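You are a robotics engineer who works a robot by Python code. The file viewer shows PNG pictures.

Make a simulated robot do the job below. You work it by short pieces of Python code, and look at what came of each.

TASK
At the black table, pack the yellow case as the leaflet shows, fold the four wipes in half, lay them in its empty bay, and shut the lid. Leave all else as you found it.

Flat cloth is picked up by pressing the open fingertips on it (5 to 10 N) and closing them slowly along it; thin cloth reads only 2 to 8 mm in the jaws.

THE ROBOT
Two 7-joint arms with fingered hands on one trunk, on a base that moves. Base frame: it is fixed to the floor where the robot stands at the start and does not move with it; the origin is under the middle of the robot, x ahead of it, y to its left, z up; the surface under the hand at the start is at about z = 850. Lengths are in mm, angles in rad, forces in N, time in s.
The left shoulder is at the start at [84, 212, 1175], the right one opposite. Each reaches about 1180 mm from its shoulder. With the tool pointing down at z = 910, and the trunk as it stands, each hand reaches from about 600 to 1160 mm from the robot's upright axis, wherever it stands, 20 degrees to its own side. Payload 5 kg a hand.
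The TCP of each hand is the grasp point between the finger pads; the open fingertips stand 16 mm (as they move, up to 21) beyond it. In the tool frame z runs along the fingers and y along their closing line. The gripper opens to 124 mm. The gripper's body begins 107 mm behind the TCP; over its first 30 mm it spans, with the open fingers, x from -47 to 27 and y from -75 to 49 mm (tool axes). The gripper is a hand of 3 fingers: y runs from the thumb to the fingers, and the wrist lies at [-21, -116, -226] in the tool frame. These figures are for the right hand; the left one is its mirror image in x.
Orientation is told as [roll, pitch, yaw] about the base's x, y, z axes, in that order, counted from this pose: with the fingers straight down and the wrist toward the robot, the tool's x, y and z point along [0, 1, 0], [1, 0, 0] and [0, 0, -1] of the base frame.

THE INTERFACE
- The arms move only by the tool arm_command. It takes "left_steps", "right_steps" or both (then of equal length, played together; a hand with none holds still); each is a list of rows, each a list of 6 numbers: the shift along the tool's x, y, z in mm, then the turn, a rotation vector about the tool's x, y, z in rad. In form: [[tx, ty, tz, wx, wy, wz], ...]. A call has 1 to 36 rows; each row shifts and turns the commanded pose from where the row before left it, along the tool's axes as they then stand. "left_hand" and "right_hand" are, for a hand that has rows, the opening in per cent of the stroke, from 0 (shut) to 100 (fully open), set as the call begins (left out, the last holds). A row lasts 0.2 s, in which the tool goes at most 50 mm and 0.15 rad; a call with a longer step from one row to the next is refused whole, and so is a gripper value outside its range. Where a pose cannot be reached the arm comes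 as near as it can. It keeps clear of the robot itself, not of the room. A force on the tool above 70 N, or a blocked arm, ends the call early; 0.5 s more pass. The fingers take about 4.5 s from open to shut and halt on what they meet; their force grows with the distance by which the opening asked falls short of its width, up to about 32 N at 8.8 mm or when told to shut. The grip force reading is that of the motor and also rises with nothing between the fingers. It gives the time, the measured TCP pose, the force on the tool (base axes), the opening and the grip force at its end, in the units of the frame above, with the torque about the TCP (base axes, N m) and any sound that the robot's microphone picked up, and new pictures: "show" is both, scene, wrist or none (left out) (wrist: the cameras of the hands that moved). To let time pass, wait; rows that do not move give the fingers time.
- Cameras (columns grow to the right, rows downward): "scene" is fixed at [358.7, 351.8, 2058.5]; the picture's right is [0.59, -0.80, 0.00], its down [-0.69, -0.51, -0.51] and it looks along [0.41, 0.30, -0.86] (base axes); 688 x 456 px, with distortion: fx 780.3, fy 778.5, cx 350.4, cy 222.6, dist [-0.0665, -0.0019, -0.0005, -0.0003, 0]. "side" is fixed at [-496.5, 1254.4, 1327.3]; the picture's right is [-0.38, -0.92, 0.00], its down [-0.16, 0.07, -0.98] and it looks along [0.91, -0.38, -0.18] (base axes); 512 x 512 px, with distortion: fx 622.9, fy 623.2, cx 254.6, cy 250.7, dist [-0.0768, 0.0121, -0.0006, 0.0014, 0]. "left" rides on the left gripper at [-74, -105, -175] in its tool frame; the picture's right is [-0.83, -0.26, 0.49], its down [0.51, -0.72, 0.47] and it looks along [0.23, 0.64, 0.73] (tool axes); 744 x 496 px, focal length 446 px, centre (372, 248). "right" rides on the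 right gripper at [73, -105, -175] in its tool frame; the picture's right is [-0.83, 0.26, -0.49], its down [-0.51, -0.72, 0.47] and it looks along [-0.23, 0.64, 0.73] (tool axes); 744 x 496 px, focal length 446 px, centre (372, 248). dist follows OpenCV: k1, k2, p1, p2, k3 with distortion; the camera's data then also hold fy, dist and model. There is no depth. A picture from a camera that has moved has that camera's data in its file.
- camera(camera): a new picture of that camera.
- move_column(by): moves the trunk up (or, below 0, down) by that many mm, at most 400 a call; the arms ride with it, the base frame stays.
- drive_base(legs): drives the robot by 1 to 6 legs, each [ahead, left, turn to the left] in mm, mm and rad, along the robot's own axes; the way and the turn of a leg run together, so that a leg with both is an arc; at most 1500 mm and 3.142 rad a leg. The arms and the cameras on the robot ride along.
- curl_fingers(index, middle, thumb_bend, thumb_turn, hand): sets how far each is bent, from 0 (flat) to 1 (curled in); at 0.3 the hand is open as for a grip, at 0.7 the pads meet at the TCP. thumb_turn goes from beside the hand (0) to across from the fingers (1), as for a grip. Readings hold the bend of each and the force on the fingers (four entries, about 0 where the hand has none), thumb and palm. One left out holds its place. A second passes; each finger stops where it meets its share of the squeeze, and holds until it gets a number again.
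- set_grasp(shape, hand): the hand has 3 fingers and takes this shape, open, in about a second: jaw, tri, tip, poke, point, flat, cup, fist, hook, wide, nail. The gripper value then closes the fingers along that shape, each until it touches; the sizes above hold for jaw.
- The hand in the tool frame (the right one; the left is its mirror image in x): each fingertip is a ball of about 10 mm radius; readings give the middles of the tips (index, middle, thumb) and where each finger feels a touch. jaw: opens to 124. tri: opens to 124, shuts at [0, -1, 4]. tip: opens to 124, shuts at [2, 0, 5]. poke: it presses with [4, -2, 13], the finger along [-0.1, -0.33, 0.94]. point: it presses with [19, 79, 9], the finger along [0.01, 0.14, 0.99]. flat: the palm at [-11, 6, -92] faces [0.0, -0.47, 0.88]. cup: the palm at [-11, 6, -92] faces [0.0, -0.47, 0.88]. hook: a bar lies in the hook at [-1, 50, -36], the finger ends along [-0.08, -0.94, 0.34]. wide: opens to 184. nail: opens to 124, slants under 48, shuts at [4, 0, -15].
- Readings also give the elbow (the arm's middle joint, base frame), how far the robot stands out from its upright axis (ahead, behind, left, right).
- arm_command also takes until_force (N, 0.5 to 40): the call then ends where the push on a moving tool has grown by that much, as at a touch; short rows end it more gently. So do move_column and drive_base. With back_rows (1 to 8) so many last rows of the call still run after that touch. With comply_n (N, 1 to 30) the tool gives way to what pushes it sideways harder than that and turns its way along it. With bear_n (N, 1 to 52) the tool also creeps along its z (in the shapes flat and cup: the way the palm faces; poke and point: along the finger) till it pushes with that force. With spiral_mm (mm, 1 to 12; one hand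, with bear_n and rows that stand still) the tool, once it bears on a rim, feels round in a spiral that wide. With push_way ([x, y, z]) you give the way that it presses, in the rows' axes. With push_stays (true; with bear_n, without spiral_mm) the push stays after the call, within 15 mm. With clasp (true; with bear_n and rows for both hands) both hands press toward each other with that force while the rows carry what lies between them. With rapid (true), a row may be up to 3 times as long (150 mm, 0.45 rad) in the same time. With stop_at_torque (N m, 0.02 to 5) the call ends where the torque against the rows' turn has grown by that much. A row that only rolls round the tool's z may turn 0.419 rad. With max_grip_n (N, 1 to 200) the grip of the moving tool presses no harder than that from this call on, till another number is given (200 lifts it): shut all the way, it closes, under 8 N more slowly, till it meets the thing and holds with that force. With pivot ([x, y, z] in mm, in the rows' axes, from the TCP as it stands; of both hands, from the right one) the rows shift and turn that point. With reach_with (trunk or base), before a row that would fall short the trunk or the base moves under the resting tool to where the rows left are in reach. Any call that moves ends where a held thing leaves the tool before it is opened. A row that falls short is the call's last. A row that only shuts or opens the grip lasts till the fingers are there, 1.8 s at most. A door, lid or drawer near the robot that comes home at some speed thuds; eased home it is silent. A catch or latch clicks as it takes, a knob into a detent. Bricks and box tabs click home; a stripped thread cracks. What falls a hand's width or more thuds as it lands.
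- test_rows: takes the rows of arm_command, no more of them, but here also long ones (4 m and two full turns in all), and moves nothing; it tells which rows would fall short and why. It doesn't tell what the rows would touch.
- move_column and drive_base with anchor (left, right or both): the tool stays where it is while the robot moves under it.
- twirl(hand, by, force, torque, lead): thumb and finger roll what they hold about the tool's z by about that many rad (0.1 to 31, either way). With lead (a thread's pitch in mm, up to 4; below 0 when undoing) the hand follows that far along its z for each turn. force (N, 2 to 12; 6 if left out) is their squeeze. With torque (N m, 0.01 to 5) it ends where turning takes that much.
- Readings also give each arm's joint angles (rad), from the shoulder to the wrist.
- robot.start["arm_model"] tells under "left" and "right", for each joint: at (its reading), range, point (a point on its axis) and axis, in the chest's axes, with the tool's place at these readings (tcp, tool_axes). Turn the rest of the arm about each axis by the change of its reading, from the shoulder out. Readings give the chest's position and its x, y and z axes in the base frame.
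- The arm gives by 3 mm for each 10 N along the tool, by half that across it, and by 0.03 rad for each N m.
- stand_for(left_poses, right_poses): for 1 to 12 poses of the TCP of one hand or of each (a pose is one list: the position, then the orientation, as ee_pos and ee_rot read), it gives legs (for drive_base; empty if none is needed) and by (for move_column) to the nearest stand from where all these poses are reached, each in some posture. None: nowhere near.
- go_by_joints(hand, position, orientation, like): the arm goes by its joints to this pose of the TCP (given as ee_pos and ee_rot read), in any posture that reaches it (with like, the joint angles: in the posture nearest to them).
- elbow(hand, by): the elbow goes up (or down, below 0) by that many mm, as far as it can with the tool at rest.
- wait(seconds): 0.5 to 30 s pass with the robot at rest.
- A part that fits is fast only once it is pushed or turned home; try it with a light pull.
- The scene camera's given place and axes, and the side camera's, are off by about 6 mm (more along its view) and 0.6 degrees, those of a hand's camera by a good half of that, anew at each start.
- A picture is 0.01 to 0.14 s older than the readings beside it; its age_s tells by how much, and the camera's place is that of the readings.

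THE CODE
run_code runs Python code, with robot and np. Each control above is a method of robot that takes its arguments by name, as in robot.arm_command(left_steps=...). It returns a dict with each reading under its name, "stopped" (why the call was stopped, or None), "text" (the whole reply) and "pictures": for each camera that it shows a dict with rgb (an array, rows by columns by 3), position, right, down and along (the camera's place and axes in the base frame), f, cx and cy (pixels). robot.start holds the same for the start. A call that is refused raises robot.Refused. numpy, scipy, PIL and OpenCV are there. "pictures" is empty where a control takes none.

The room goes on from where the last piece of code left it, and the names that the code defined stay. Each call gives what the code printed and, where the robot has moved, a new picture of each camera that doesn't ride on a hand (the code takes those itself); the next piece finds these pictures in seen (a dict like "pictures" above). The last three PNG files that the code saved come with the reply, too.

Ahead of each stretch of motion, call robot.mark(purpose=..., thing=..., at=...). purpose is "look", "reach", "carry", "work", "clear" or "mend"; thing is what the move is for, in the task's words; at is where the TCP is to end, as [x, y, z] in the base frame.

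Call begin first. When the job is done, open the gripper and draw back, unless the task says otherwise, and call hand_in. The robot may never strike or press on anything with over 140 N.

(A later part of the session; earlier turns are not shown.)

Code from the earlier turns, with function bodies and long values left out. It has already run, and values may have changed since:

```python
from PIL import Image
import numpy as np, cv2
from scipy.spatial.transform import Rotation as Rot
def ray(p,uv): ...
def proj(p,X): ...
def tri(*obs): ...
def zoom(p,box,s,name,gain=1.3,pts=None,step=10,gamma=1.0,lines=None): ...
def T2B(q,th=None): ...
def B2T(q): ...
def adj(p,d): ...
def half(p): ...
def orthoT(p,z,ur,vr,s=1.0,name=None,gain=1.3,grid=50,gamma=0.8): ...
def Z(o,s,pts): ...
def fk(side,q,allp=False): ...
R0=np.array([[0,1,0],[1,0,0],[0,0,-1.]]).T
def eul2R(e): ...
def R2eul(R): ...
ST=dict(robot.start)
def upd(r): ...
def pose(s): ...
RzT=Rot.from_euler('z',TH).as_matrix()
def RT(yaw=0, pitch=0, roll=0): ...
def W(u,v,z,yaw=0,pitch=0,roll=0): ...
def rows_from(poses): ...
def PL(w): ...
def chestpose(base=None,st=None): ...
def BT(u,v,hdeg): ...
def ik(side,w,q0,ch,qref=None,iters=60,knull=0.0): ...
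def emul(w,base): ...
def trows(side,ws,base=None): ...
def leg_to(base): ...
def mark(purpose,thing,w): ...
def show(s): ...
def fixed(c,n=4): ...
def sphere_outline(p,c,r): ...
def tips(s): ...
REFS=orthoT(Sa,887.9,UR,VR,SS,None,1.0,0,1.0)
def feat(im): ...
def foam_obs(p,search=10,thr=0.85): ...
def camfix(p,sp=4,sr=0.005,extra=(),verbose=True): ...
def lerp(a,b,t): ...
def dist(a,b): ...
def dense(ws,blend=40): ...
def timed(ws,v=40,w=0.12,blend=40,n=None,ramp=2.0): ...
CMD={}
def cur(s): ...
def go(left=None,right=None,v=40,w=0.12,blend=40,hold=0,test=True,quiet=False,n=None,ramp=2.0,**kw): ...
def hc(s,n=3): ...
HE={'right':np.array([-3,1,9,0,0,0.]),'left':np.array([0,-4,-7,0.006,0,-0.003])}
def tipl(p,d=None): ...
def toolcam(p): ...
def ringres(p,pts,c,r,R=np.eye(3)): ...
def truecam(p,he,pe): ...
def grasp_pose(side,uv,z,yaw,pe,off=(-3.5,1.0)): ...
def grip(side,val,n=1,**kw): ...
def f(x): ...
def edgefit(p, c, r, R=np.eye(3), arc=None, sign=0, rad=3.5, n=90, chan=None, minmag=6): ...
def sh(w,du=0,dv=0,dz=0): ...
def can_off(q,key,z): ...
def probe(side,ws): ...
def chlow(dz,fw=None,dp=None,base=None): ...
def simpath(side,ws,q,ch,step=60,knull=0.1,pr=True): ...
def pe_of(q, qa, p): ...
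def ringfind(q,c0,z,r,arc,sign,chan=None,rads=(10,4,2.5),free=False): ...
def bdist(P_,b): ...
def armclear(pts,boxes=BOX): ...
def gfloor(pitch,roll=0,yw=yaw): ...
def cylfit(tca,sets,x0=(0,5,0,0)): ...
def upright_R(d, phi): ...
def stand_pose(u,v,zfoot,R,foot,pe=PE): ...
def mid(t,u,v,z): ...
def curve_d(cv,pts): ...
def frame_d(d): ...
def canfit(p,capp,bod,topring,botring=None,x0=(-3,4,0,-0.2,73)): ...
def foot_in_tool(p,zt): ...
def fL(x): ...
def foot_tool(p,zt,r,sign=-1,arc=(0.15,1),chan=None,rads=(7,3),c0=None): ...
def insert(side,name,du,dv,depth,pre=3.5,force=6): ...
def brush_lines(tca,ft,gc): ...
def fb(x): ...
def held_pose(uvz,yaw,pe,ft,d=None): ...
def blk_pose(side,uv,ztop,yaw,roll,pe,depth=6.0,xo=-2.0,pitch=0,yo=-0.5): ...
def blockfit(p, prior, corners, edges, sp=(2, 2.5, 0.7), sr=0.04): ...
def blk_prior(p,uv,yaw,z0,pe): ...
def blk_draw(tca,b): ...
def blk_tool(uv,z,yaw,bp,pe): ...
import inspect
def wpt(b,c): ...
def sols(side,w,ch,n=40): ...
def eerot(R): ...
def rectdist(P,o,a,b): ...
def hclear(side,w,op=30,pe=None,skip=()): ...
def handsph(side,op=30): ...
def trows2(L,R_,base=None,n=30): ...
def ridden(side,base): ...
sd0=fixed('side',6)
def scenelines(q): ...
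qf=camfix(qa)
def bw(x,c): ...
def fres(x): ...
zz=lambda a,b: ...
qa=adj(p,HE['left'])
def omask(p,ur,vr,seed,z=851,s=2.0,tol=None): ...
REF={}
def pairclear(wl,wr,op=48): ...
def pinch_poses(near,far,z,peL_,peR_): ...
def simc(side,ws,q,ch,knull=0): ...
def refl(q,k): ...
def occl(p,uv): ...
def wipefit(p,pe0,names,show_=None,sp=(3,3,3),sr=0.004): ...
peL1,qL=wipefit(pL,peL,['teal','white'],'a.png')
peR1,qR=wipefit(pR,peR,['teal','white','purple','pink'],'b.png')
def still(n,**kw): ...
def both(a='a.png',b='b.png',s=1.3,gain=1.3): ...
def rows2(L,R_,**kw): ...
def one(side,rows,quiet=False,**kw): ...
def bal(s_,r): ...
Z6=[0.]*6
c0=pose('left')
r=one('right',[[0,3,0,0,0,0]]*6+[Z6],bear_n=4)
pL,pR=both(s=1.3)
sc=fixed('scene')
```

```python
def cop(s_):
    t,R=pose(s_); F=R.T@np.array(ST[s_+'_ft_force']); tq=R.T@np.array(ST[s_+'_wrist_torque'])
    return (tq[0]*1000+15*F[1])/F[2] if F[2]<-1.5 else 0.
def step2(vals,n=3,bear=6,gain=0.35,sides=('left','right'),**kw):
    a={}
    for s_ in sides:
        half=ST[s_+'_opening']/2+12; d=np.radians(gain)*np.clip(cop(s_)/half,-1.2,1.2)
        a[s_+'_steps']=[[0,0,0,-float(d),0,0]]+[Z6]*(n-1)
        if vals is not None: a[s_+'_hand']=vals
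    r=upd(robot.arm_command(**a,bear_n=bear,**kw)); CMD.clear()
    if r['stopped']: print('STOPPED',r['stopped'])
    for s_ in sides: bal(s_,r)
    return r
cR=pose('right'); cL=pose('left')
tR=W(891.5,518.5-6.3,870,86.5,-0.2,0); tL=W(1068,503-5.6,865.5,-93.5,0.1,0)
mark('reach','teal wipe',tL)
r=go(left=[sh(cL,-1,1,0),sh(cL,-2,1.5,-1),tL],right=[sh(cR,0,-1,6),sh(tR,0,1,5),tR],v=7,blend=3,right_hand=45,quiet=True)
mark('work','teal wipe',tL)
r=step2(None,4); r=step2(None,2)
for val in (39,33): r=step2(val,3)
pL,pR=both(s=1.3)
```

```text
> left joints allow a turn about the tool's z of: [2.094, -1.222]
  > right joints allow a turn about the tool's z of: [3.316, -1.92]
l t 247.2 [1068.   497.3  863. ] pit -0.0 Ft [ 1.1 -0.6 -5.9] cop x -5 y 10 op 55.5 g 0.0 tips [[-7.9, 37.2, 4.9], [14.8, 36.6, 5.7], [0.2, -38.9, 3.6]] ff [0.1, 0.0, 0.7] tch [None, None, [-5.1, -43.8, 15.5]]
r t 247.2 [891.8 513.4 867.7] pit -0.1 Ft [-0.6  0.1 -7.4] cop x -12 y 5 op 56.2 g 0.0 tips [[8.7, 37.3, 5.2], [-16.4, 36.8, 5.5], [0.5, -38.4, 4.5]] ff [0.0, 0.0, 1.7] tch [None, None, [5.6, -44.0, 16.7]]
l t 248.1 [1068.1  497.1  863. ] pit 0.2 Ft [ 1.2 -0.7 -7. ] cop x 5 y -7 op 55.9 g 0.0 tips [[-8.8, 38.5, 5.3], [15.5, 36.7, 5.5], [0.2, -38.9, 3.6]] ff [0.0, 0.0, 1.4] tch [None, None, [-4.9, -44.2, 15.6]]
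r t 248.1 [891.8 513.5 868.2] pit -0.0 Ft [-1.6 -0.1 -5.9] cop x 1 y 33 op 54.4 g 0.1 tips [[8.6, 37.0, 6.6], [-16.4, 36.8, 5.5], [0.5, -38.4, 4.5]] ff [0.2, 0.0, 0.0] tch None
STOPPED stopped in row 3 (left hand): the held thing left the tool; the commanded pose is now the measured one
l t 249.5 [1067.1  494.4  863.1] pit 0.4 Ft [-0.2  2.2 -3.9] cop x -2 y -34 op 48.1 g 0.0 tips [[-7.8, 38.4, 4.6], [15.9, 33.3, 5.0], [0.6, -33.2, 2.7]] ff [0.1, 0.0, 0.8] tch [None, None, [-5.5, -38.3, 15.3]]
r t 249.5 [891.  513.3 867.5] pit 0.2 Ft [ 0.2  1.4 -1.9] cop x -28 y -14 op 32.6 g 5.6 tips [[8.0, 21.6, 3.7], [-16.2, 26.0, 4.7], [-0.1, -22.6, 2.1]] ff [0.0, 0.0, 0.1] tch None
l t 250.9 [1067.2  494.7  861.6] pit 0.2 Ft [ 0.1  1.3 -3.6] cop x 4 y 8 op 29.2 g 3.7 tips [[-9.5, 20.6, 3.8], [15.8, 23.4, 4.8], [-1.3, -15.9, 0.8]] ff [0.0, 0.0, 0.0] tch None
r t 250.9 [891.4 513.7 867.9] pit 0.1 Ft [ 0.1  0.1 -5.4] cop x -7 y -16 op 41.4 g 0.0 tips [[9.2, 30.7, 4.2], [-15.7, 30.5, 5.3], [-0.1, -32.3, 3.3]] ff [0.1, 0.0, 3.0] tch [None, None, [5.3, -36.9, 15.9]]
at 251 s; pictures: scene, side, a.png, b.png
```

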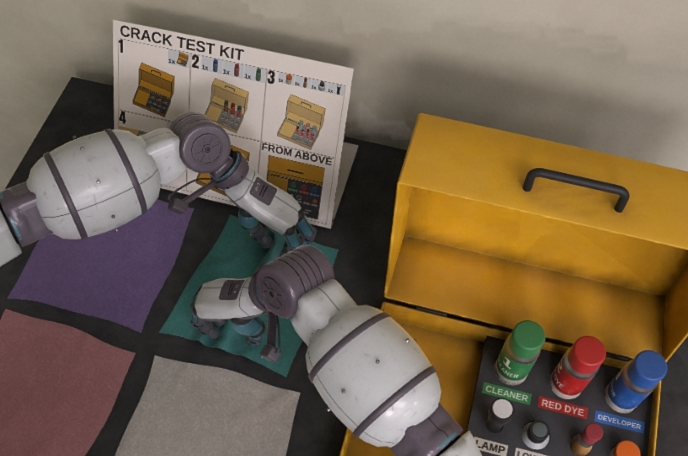

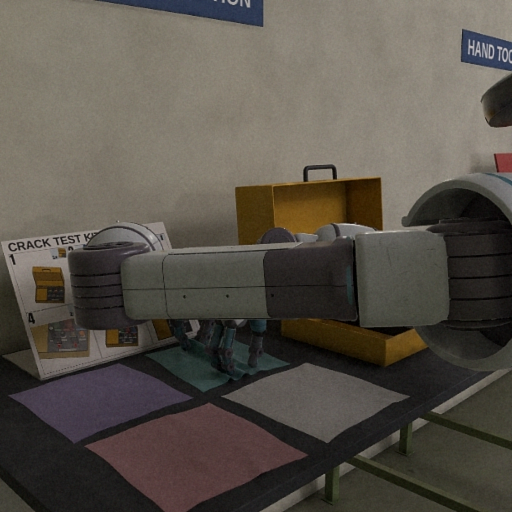

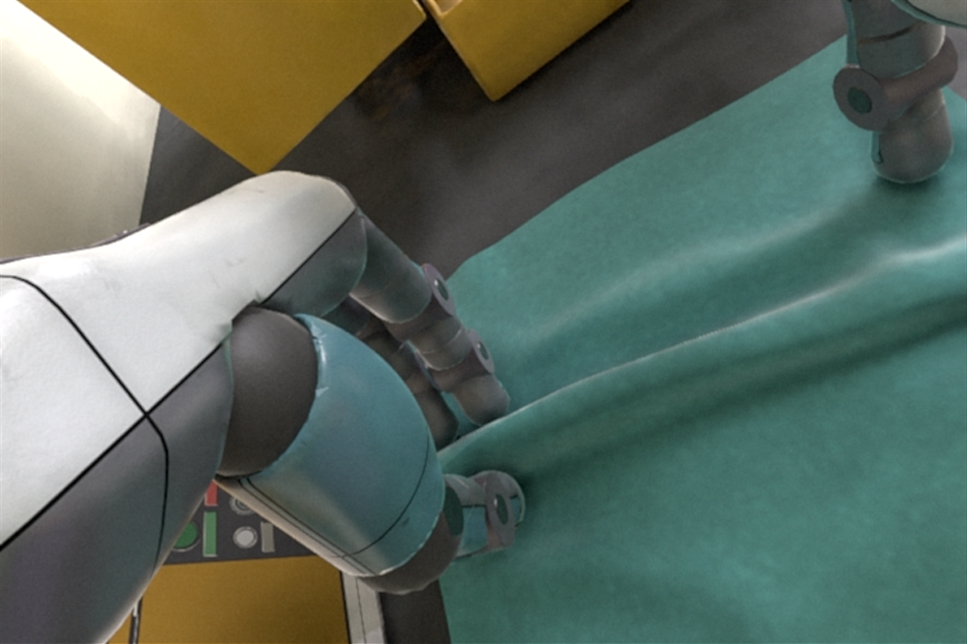

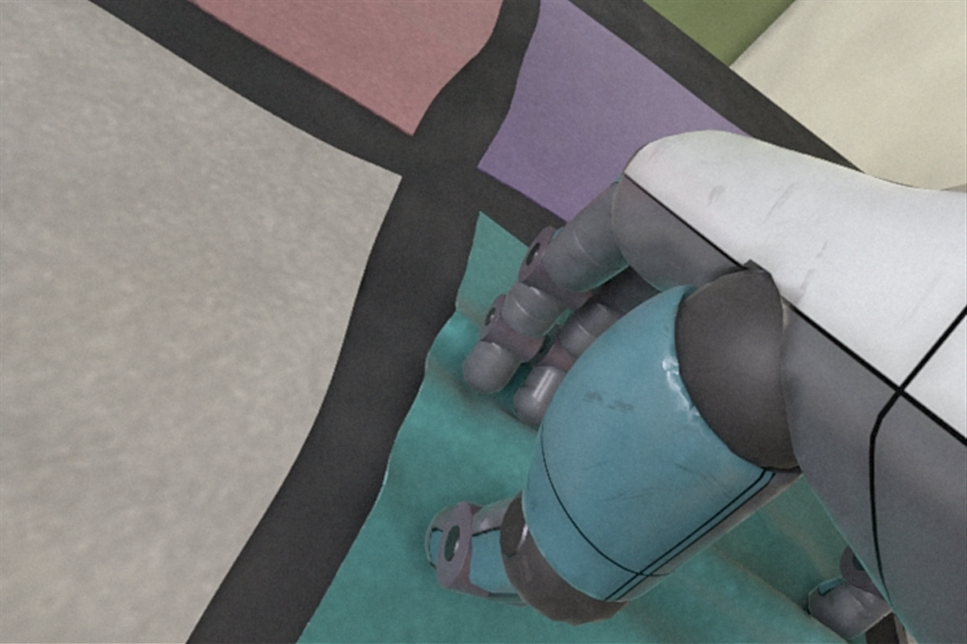

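```python
sc=fixed('scene',2); im1=orthoT(sc,851,(820,1140),(350,670),2,None,grid=25)
r=step2(0,3,bear=4,max_grip_n=7)
r=upd(robot.wait(seconds=1.0))
for s_ in('left','right'): bal(s_,r)
pL,pR=both(s=1.3)
sc=fixed('scene',2); im2=orthoT(sc,851,(820,1140),(350,670),2,None,grid=25); Image.fromarray(np.hstack([im1,im2])).save('c.png')
```

```text
l t 252.3 [1067.1  494.5  862.5] pit 0.4 Ft [-0.1  2.8 -4.7] cop x -10 y 10 op 21.8 g 6.4 tips [[-8.9, 18.5, 5.5], [14.8, 17.4, 4.0], [-1.3, -14.4, 1.1]] ff [0.8, 0.0, 0.0] tch [[-13.0, 18.7, 16.3], None, None]
r t 252.3 [891.2 514.  868.4] pit -0.1 Ft [-0.5  2.9 -4. ] cop x -27 y -12 op 20.0 g 0.1 tips [[8.2, 20.5, 5.6], [-16.1, 18.4, 5.7], [0.5, -21.9, 4.3]] ff [0.0, 0.1, 0.0] tch None
l t 253.6 [1067.2  494.2  862.1] pit 0.3 Ft [ 0.1  1.7 -2.7] cop x -11 y 10 op 16.3 g 7.1 tips [[-8.9, 15.2, 3.9], [15.7, 15.2, 2.7], [-0.3, -11.9, 0.8]] ff [0.7, 0.0, 0.1] tch [[-13.7, 15.9, 15.9], None, None]
r t 253.6 [890.6 511.8 868.2] pit -0.2 Ft [ 0.4 -1.3 -3.7] cop x -15 y -24 op 1.1 g 7.1 tips [[8.8, 13.8, 5.3], [-16.4, 15.6, 4.9], [-0.1, -5.7, 4.1]] ff [0.1, 0.0, 3.2] tch [None, None, [5.1, -11.4, 16.6]]
at 254 s; pictures: scene, side, a.png, b.png, c.png
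```

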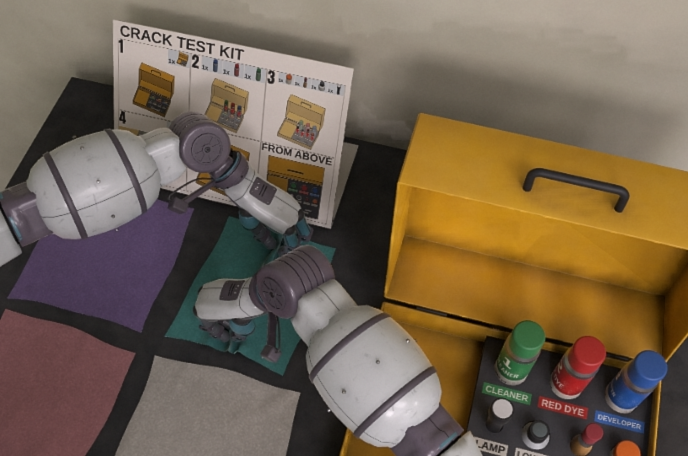

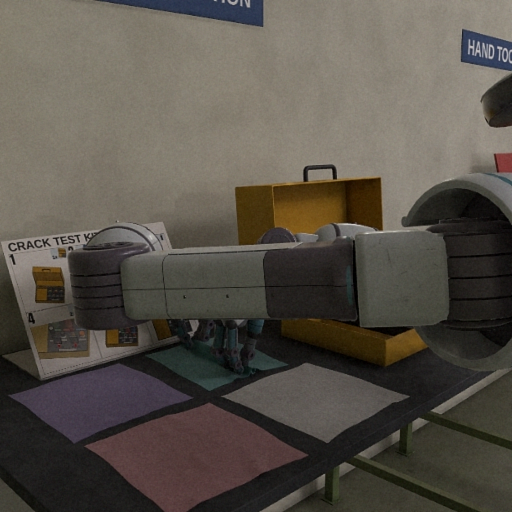

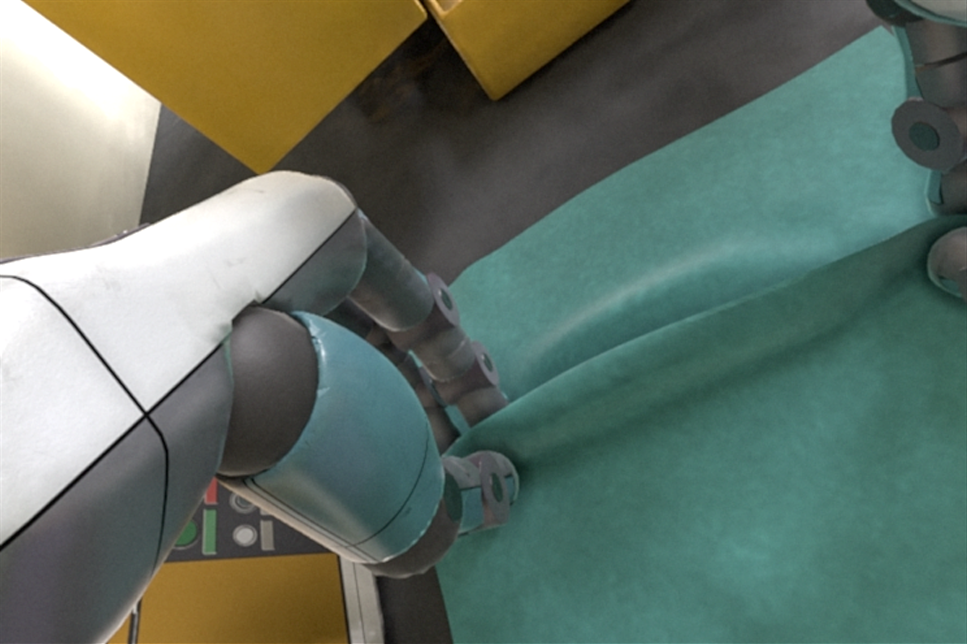

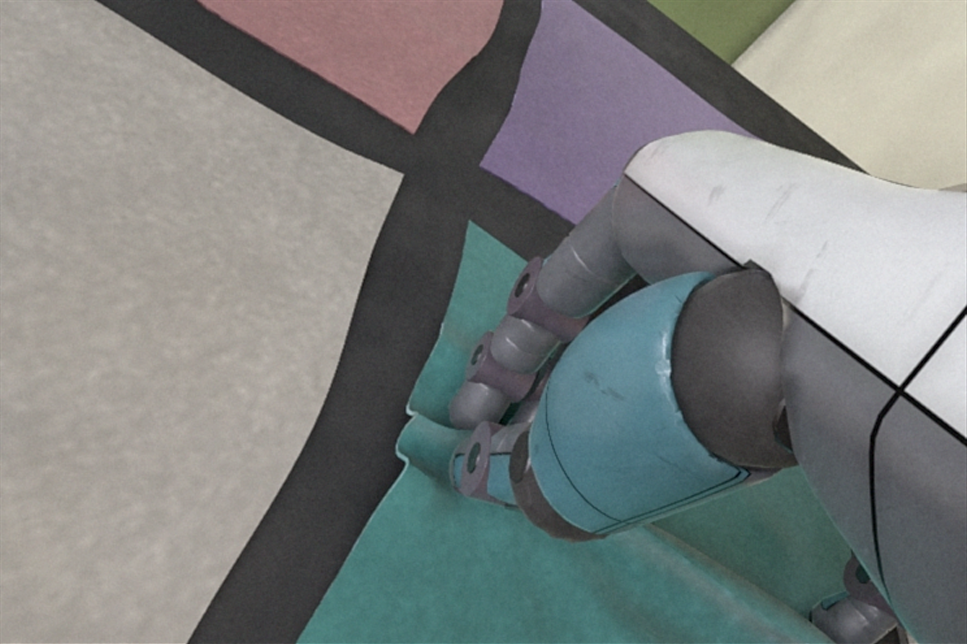

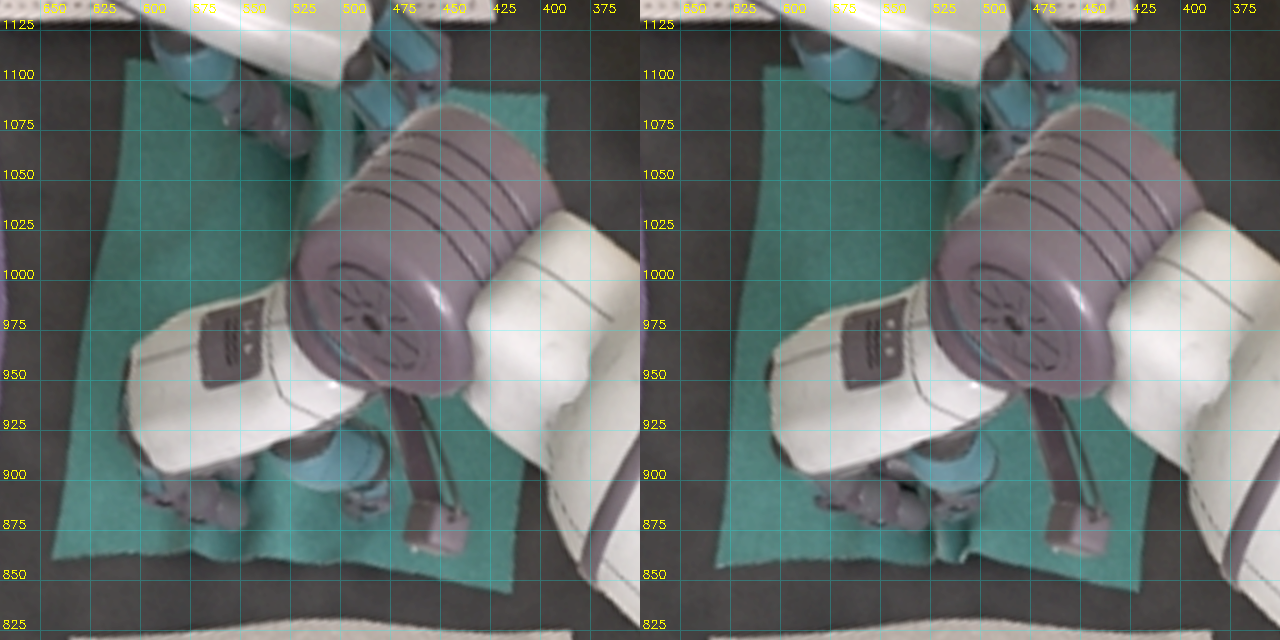

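```python
r=rows2([Z6]*4,[Z6]*4,bear_n=2,left_hand=0,right_hand=0,max_grip_n=14)
cL=pose('left'); cR=pose('right')
r=go(left=[sh(cL,0,0,45)],right=[sh(cR,0,0,45)],v=10,quiet=True)
for s_ in('left','right'): bal(s_,r)
pL,pR=both(s=1.3)
```

```text
left T [1067.6  496.1  862.4] yaw/pitch/roll [-93.5   0.2   0.1] F [-0.5 -0.2  2.7] open 7.0 grip 14.2 q [ 1.97  0.9  -1.5   1.35  2.03 -1.1  -1.02] elb [ 753.  890. 1122.]
   tips [[-7.5, 10.7, 3.8], [15.3, 8.9, 3.1], [-0.9, -8.3, 2.4]] ff [0.0, 0.0, 0.0, 0.1, 0.0, 0.0] touch None tq [ 0.    0.   -0.01]
right T [891.5 513.4 867.9] yaw/pitch/roll [86.3 -0.1  0. ] F [ 0.2 -0.6  1.7] open 0.4 grip 14.3 q [ 1.84  0.19 -1.36  1.51  1.63 -1.16 -0.6 ] elb [ 625.   58. 1044.]
   tips [[9.1, 13.1, 3.9], [-15.9, 12.0, 3.4], [0.6, -5.3, 3.4]] ff [0.0, 0.1, 0.0, 0.0, 0.2, 0.0] touch [None, None, [5.3, -9.6, 16.6]] tq [ 0.04 -0.03  0.01]
  > left_mean force: [-0.45, -0.97, 2.2]
  > right_mean force: [-0.09, -0.77, 1.98]
t 255.3
  > left joints allow a turn about the tool's z of: [2.094, -1.222]
  > right joints allow a turn about the tool's z of: [3.316, -1.92]
l t 257.1 [1067.9  495.9  906.1] pit 0.1 Ft [-0.9 -0.1 -0. ] cop x nan y nan op 6.7 g 14.2 tips [[-9.3, 10.7, 4.2], [15.9, 8.6, 3.3], [-0.9, -8.3, 2.4]] ff [0.0, 0.1, 0.0] tch None
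r t 257.1 [891.4 513.3 912. ] pit -0.1 Ft [-0.7  0.3  0.9] cop x nan y nan op 0.4 g 13.8 tips [[8.0, 12.8, 4.2], [-15.9, 12.0, 3.4], [-2.1, -2.7, 2.4]] ff [0.1, 0.0, 0.0] tch None
at 258 s; pictures: scene, side, a.png, b.png
```

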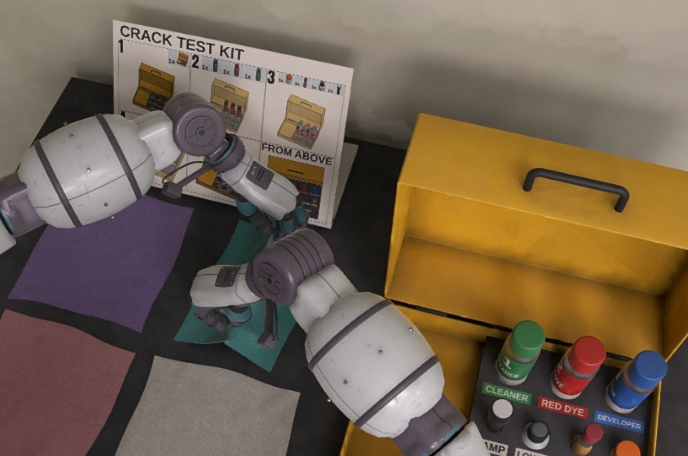

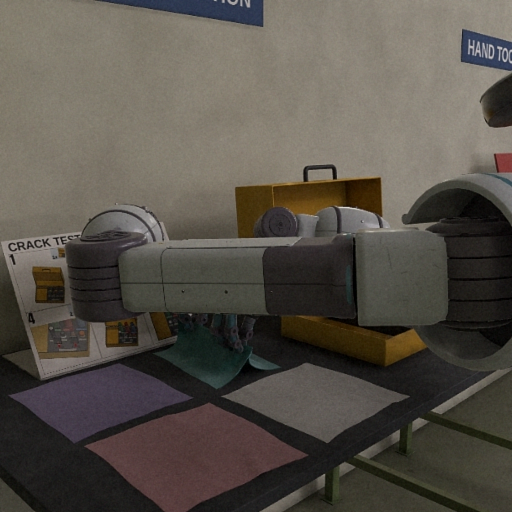

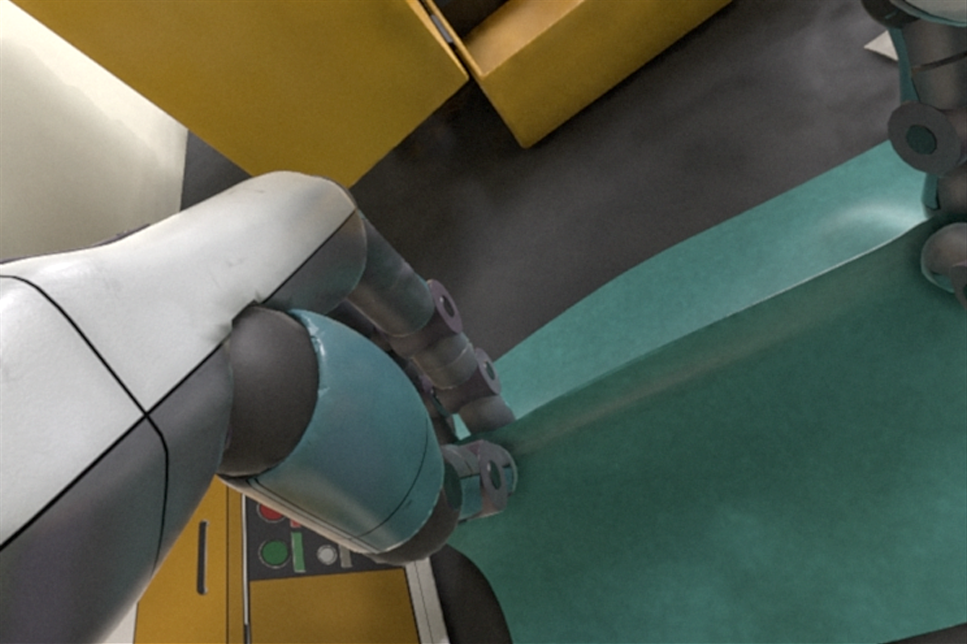

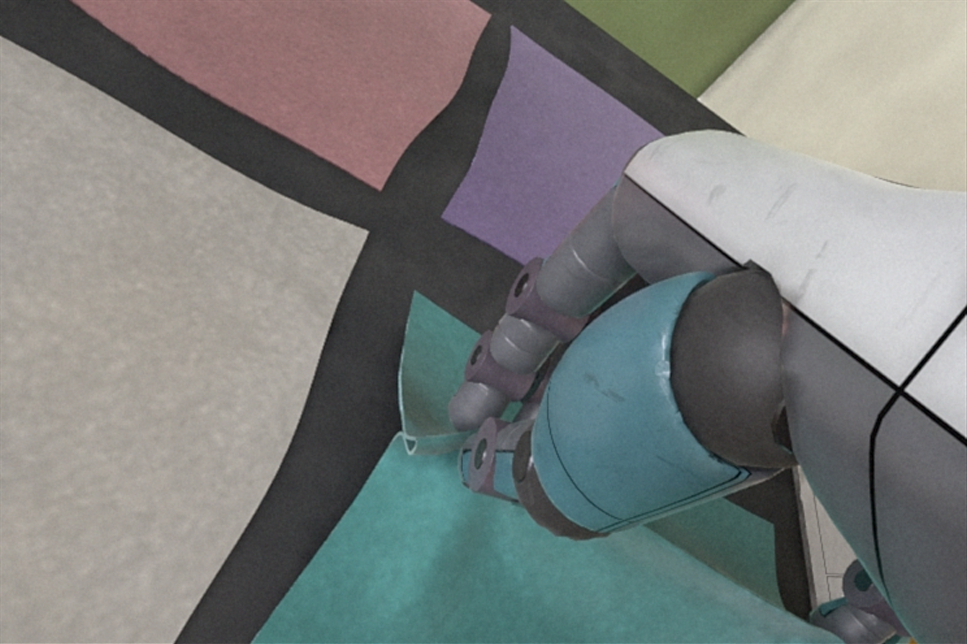

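```python
def pair(uc,v_,z,D,peL_,peR_,ya=0,rollL=0,pitL=0,pitR=0,rollR=0):
    e=np.array([np.cos(np.radians(ya)),np.sin(np.radians(ya)),0]); c=np.array([uc,v_,z],float)
    return W(*(c+e*D/2-peL_),-90+ya,pitL,rollL),W(*(c-e*D/2-peR_),90+ya,pitR,rollR)
def pairnow(peL_,peR_):
    a=B2T(pose('left')[0])+peL_; b=B2T(pose('right')[0])+peR_; return (a+b)/2,np.linalg.norm((a-b)[:2]),np.degrees(np.arctan2(a[1]-b[1],a[0]-b[0]))
def go2(prs,**kw): return go(left=[a for a,b in prs],right=[b for a,b in prs],**kw)
c,D,ya=pairnow(peL1,peR1); print(c,D,ya)
peLb=np.array([1,6,2.]); peRb=np.array([-1.5,6,-2.5])
for rl in (0,6,10):
    print(rl,[ (hclear('left',pair(835,v_,z,D,peLb,peRb,0,rl)[0],25,peLb)[0][:2],hclear('right',pair(835,v_,z,D,peLb,peRb,0,rl)[1],25,peRb)[0][:2]) for v_,z in [(280,1030),(280,975),(230,930),(168,880),(168,960),(168,1020)]])
prs=[pair(c[0],c[1],1000,D,peL1,peR1,ya),pair(900,440,1035,D,peL1,peR1,ya/2,3),pair(835,345,1040,D,peLb,peRb,0,8)]
mark('work','teal wipe',prs[0][0])
r=go2(prs,v=26,blend=50)
pL,pR=both(s=1.3)
sd=fixed('side'); _=zoom(sd,(220,220,400,400),5,'c.png',gain=1.8,gamma=0.8)
```

```text
[978.34 510.59 909.54] 180.30705505301518 -5.771989202390464
0 [((40, 'lidL'), (104, 'wallL')), ((35, 'lidL'), (50, 'wallL')), ((21, 'wallL'), (22, 'wallL')), ((2, 'foam'), (4, 'foam')), ((5, 'green'), (52, 'wallF')), ((22, 'green'), (102, 'wallF'))]
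6 [((52, 'lidL'), (104, 'wallL')), ((47, 'lidL'), (50, 'wallL')), ((21, 'wallL'), (22, 'wallL')), ((3, 'foam'), (4, 'foam')), ((5, 'green'), (52, 'wallF')), ((23, 'green'), (102, 'wallF'))]
10 [((57, 'lidL'), (104, 'wallL')), ((51, 'wallL'), (50, 'wallL')), ((21, 'wallL'), (22, 'wallL')), ((3, 'foam'), (4, 'foam')), ((5, 'green'), (52, 'wallF')), ((24, 'green'), (102, 'wallF'))]
  > left joints allow a turn about the tool's z of: [2.793, -1.396]
  > right joints allow a turn about the tool's z of: [3.665, -2.094]
left T [ 924.5  338.7 1036.4] yaw/pitch/roll [-89.9   0.    7.8] F [-1.1 -0.2  0.2] open 6.7 grip 14.0 q [ 2.25  0.85 -1.54  1.83  1.74 -1.02 -0.32] elb [ 766.  868. 1214.]
right T [ 747.   340.1 1041.4] yaw/pitch/roll [89.9 -0.2  0.3] F [ 0.6  0.3 -0.2] open 0.4 grip 14.4 q [ 1.95  0.61 -1.14  1.96  1.9  -1.37 -0.53] elb [ 518. -106. 1114.]
at 262 s; pictures: scene, side, a.png, b.png, c.png
```

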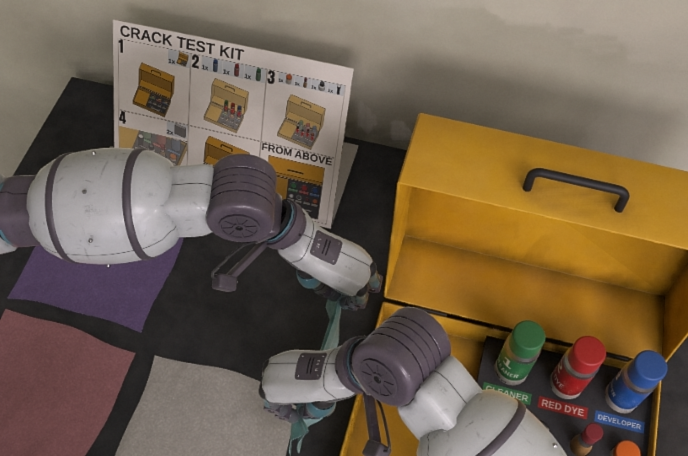

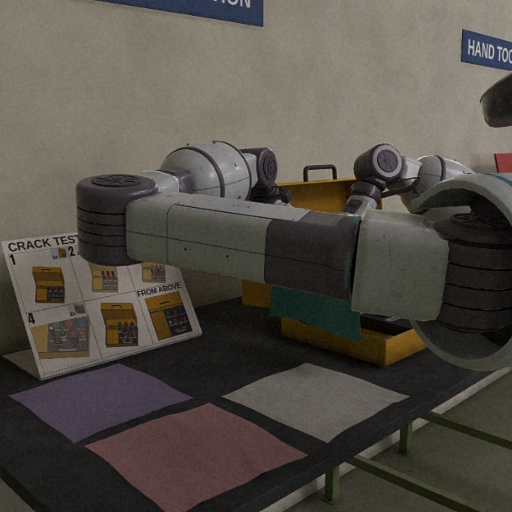

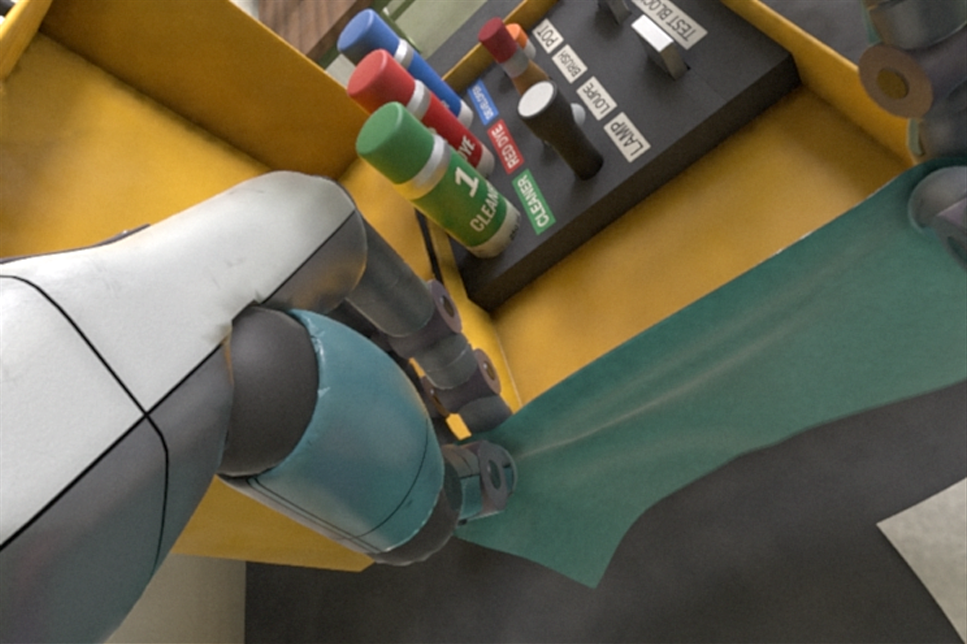

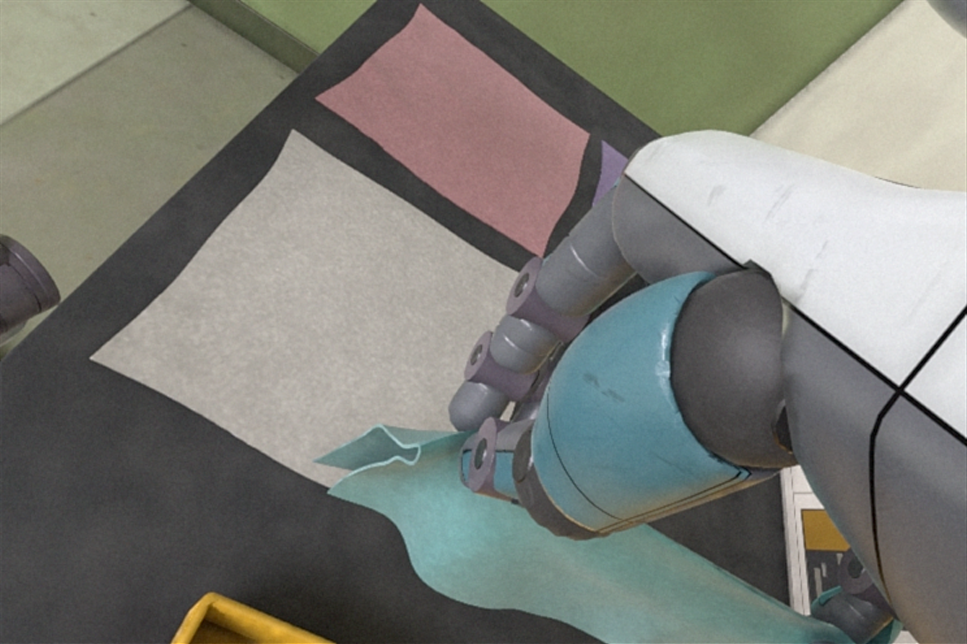

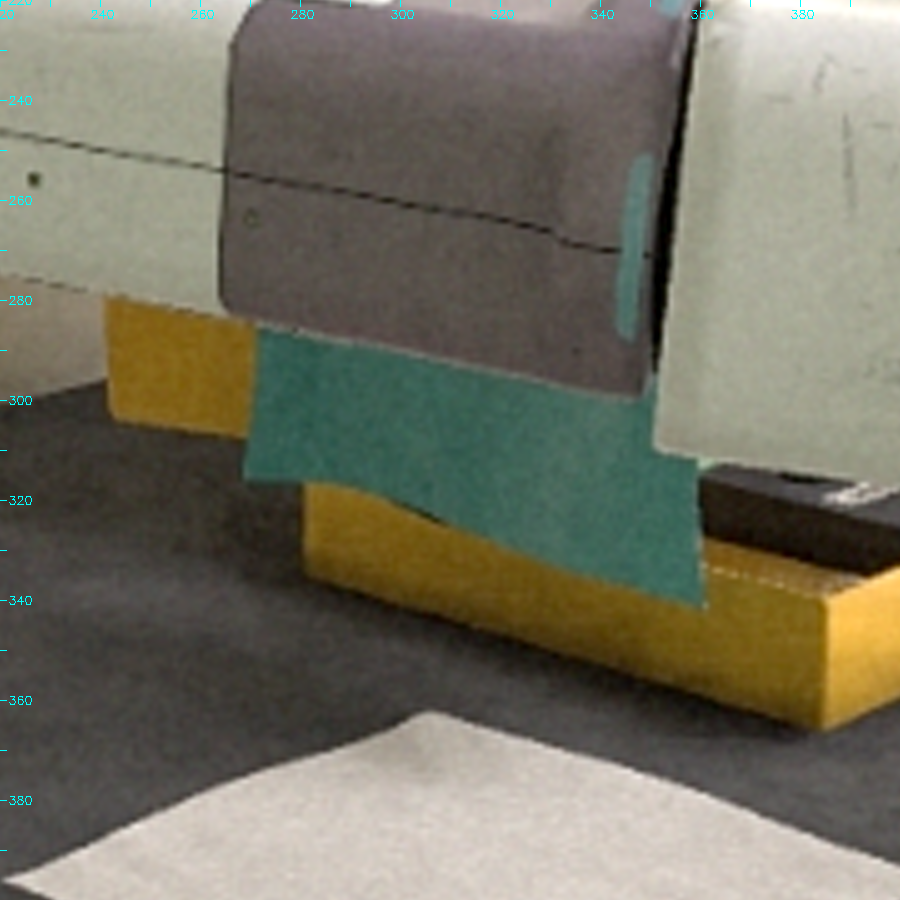

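```python
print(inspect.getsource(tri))
peRb,qR=wipefit(pR,peRb,['white','pink'])
qa=adj(pL,HE['left']); qf=camfix(qa)
if qf is not None: print('peL',pe_of(qf,qa,pL))
qL=qf if qf is not None else truecam(pL,HE['left'],np.r_[T2B(peLb),0,0,0])
def tri2(obs):
    A=np.zeros((3,3));b=np.zeros(3)
    for q_,uv in obs:
        o,d=ray(q_,uv); d=d/np.linalg.norm(d); M=np.eye(3)-np.outer(d,d); A+=M;b+=M@o
    X=np.linalg.solve(A,b); return B2T(X).round(1),[round(float(np.linalg.norm(np.cross(X-ray(q_,uv)[0],ray(q_,uv)[1]/np.linalg.norm(ray(q_,uv)[1])))),1) for q_,uv in obs]
print('near corner A',tri2([(sd,(361,341.4)),(qR,(313/1.3,462/1.3))]))
print('near corner B',tri2([(sd,(361,341.4)),(qR,(328/1.3,492/1.3))]))
print('far corner',tri2([(sd,(269.2,315.4)),(qL,(597/1.3,587/1.3))]))
_=orthoT(qR,851,(530,860),(350,960),2,'a.png',grid=25)
_=orthoT(sd0,851,(530,860),(350,960),2,'b.png',grid=25,gain=1.8)
pRw=pR; qRw=qR
```

```text
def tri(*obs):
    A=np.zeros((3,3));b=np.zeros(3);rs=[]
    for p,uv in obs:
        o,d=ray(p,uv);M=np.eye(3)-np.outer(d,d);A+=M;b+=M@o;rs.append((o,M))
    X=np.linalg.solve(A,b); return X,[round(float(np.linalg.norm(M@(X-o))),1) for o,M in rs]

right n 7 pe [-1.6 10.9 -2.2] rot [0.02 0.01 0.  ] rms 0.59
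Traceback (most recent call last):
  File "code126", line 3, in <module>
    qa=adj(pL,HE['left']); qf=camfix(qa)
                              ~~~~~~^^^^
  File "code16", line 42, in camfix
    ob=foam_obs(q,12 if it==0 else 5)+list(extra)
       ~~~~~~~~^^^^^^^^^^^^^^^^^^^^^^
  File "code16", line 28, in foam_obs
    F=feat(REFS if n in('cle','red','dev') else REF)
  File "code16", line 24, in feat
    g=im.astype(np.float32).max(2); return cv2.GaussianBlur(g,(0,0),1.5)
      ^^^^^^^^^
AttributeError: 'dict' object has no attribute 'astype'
at 262 s; pictures: none, as the robot has not moved
```

```python
WREF=REF
src=inspect.getsource(wipefit).replace('REF[k]','WREF[k]'); exec(src)
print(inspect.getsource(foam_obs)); print(type(REFS),getattr(REFS,'shape',None))
qL=truecam(pL,HE['left'],np.r_[T2B(peLb),0,0,0]); peRb=np.array([-1.5,6,-2.5]); qR=truecam(pR,HE['right'],np.r_[T2B(peRb),0,0,0])
def tri2(*obs):
    X,e=tri(*obs); return B2T(X).round(1),e
print('near corner A',tri2((sd,(361,341.4)),(qR,(313/1.3,462/1.3))))
print('near corner B',tri2((sd,(361,341.4)),(qR,(328/1.3,492/1.3))))
print('far corner',tri2((sd,(269.2,315.4)),(qL,(597/1.3,587/1.3))))
_=orthoT(qR,851,(530,860),(350,960),2,'a.png',grid=25)
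_=orthoT(sd0,851,(530,860),(350,960),2,'b.png',grid=25,gain=1.8)
pRw=pR; qRw=qR
```

```text
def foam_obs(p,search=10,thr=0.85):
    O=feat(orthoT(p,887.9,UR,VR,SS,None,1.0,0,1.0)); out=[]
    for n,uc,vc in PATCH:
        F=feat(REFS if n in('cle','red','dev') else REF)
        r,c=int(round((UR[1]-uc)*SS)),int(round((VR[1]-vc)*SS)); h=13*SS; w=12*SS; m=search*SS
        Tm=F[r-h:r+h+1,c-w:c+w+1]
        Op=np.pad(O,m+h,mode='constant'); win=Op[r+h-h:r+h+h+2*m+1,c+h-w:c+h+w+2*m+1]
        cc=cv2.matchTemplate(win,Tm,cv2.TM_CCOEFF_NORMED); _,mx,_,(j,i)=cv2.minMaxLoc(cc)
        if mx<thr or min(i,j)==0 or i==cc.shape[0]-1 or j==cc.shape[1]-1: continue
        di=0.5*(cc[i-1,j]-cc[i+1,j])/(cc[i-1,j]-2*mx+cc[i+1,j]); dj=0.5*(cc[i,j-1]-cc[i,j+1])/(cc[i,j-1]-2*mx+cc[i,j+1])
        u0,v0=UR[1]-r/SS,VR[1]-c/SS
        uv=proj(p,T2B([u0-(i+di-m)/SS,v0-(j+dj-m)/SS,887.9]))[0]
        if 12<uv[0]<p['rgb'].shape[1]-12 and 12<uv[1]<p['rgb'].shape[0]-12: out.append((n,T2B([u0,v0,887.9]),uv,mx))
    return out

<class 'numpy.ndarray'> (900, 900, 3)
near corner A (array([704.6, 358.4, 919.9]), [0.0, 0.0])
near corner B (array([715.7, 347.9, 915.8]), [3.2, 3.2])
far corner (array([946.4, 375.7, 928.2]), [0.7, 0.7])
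at 262 s; pictures: a.png, b.png
```

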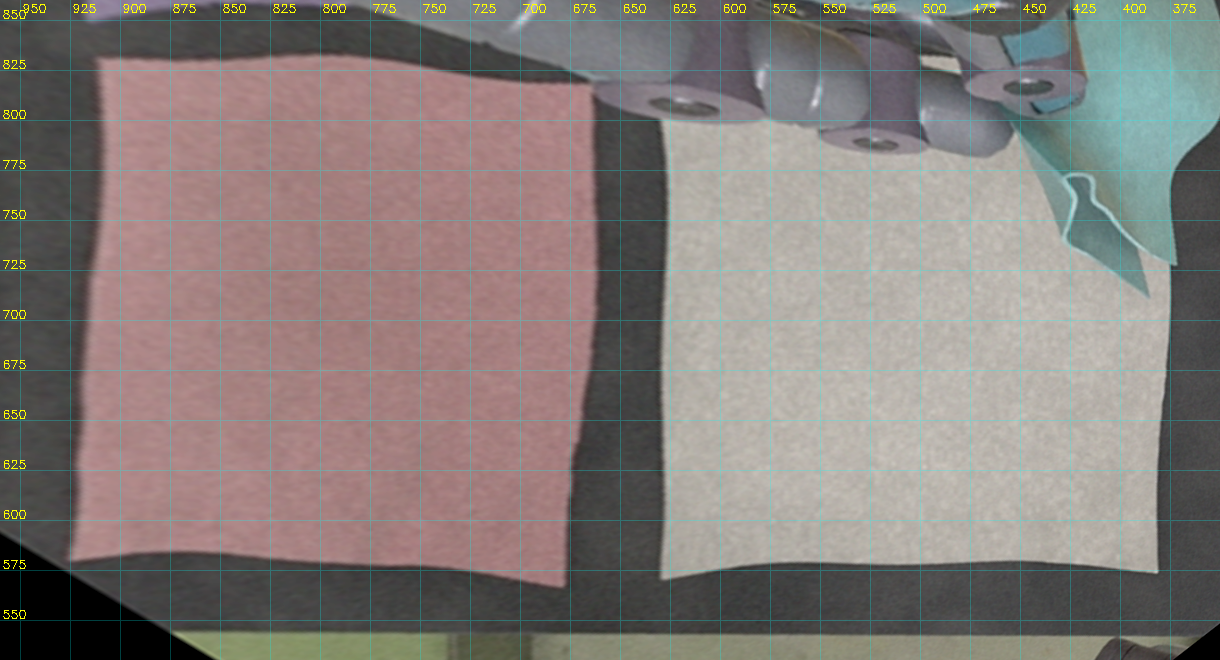

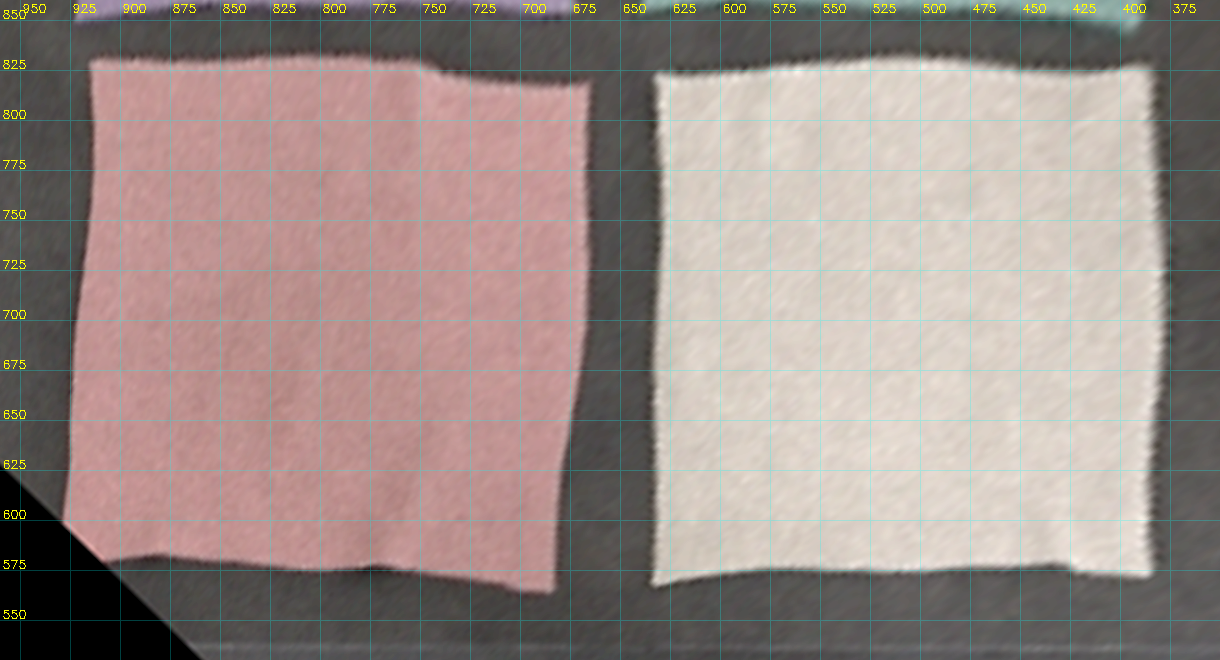

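```python
REF=REFS
def laypath(D,dz=0,vend=161,uc=845,H=117):
    k=H-117
    pts=[(290,1036+k,0),(274,1005+k*0.5+dz*0.5,0),(272,982+dz+k,1),(255,962+dz+k*0.8,3),(220,930+dz+k*0.4,7),(186,905+dz,10),(vend,892+dz,12)]
    return [pair(uc,v_,z,D,peLb,peRb,0,8,pt,-pt*0.6) for v_,z,pt in pts]
prs=laypath(D)
print([(hclear('left',a,5,peLb)[0][:2],hclear('right',b,5,peRb)[0][:2]) for a,b in prs])
print(hclear('left',prs[-1][0],20,peLb),hclear('right',prs[-1][1],20,peRb))
print([hclear('left',sh(prs[-1][0],0,0,z),20,peLb)[0][:2] for z in (20,50,80,110)])
mark('carry','teal wipe',prs[-1][0])
r=go2(prs,v=14,blend=14)
pL,pR=both(s=1.3)
```

```text
[((41, 'lidL'), (110, 'wallL')), ((44, 'lidL'), (78, 'wallL')), ((42, 'lidL'), (55, 'wallL')), ((40, 'lidL'), (39, 'wallL')), ((27, 'wallB'), (37, 'wallL')), ((22, 'wallB'), (39, 'foam')), ((13, 'foam'), (11, 'foam'))]
[(8, 'foam', 1), (11, 'green', 9), (22, 'wallB', 7)] [(5, 'foam', 13), (41, 'wallF', 1), (60, 'wallL', 3)]
[(11, 'green'), (11, 'green'), (14, 'green'), (20, 'green')]
  > left joints allow a turn about the tool's z of: [2.793, -1.396]
  > right joints allow a turn about the tool's z of: [3.316, -2.443]
left T [934.8 154.5 887.9] yaw/pitch/roll [-89.9  12.    8. ] F [-2.9 -0.   0.4] open 6.7 grip 13.6 q [ 2.01  0.56 -1.58  1.62  1.56 -0.64 -0.31] elb [ 807.  740. 1119.]
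right T [757.  155.1 893.9] yaw/pitch/roll [90.  -7.3  0.3] F [ 3.   0.1 -0.3] open 0.4 grip 14.1 q [ 1.78  0.85 -1.19  1.87  1.79 -1.42 -0.91] elb [ 410. -167. 1064.]
at 267 s; pictures: scene, side, a.png, b.png
```

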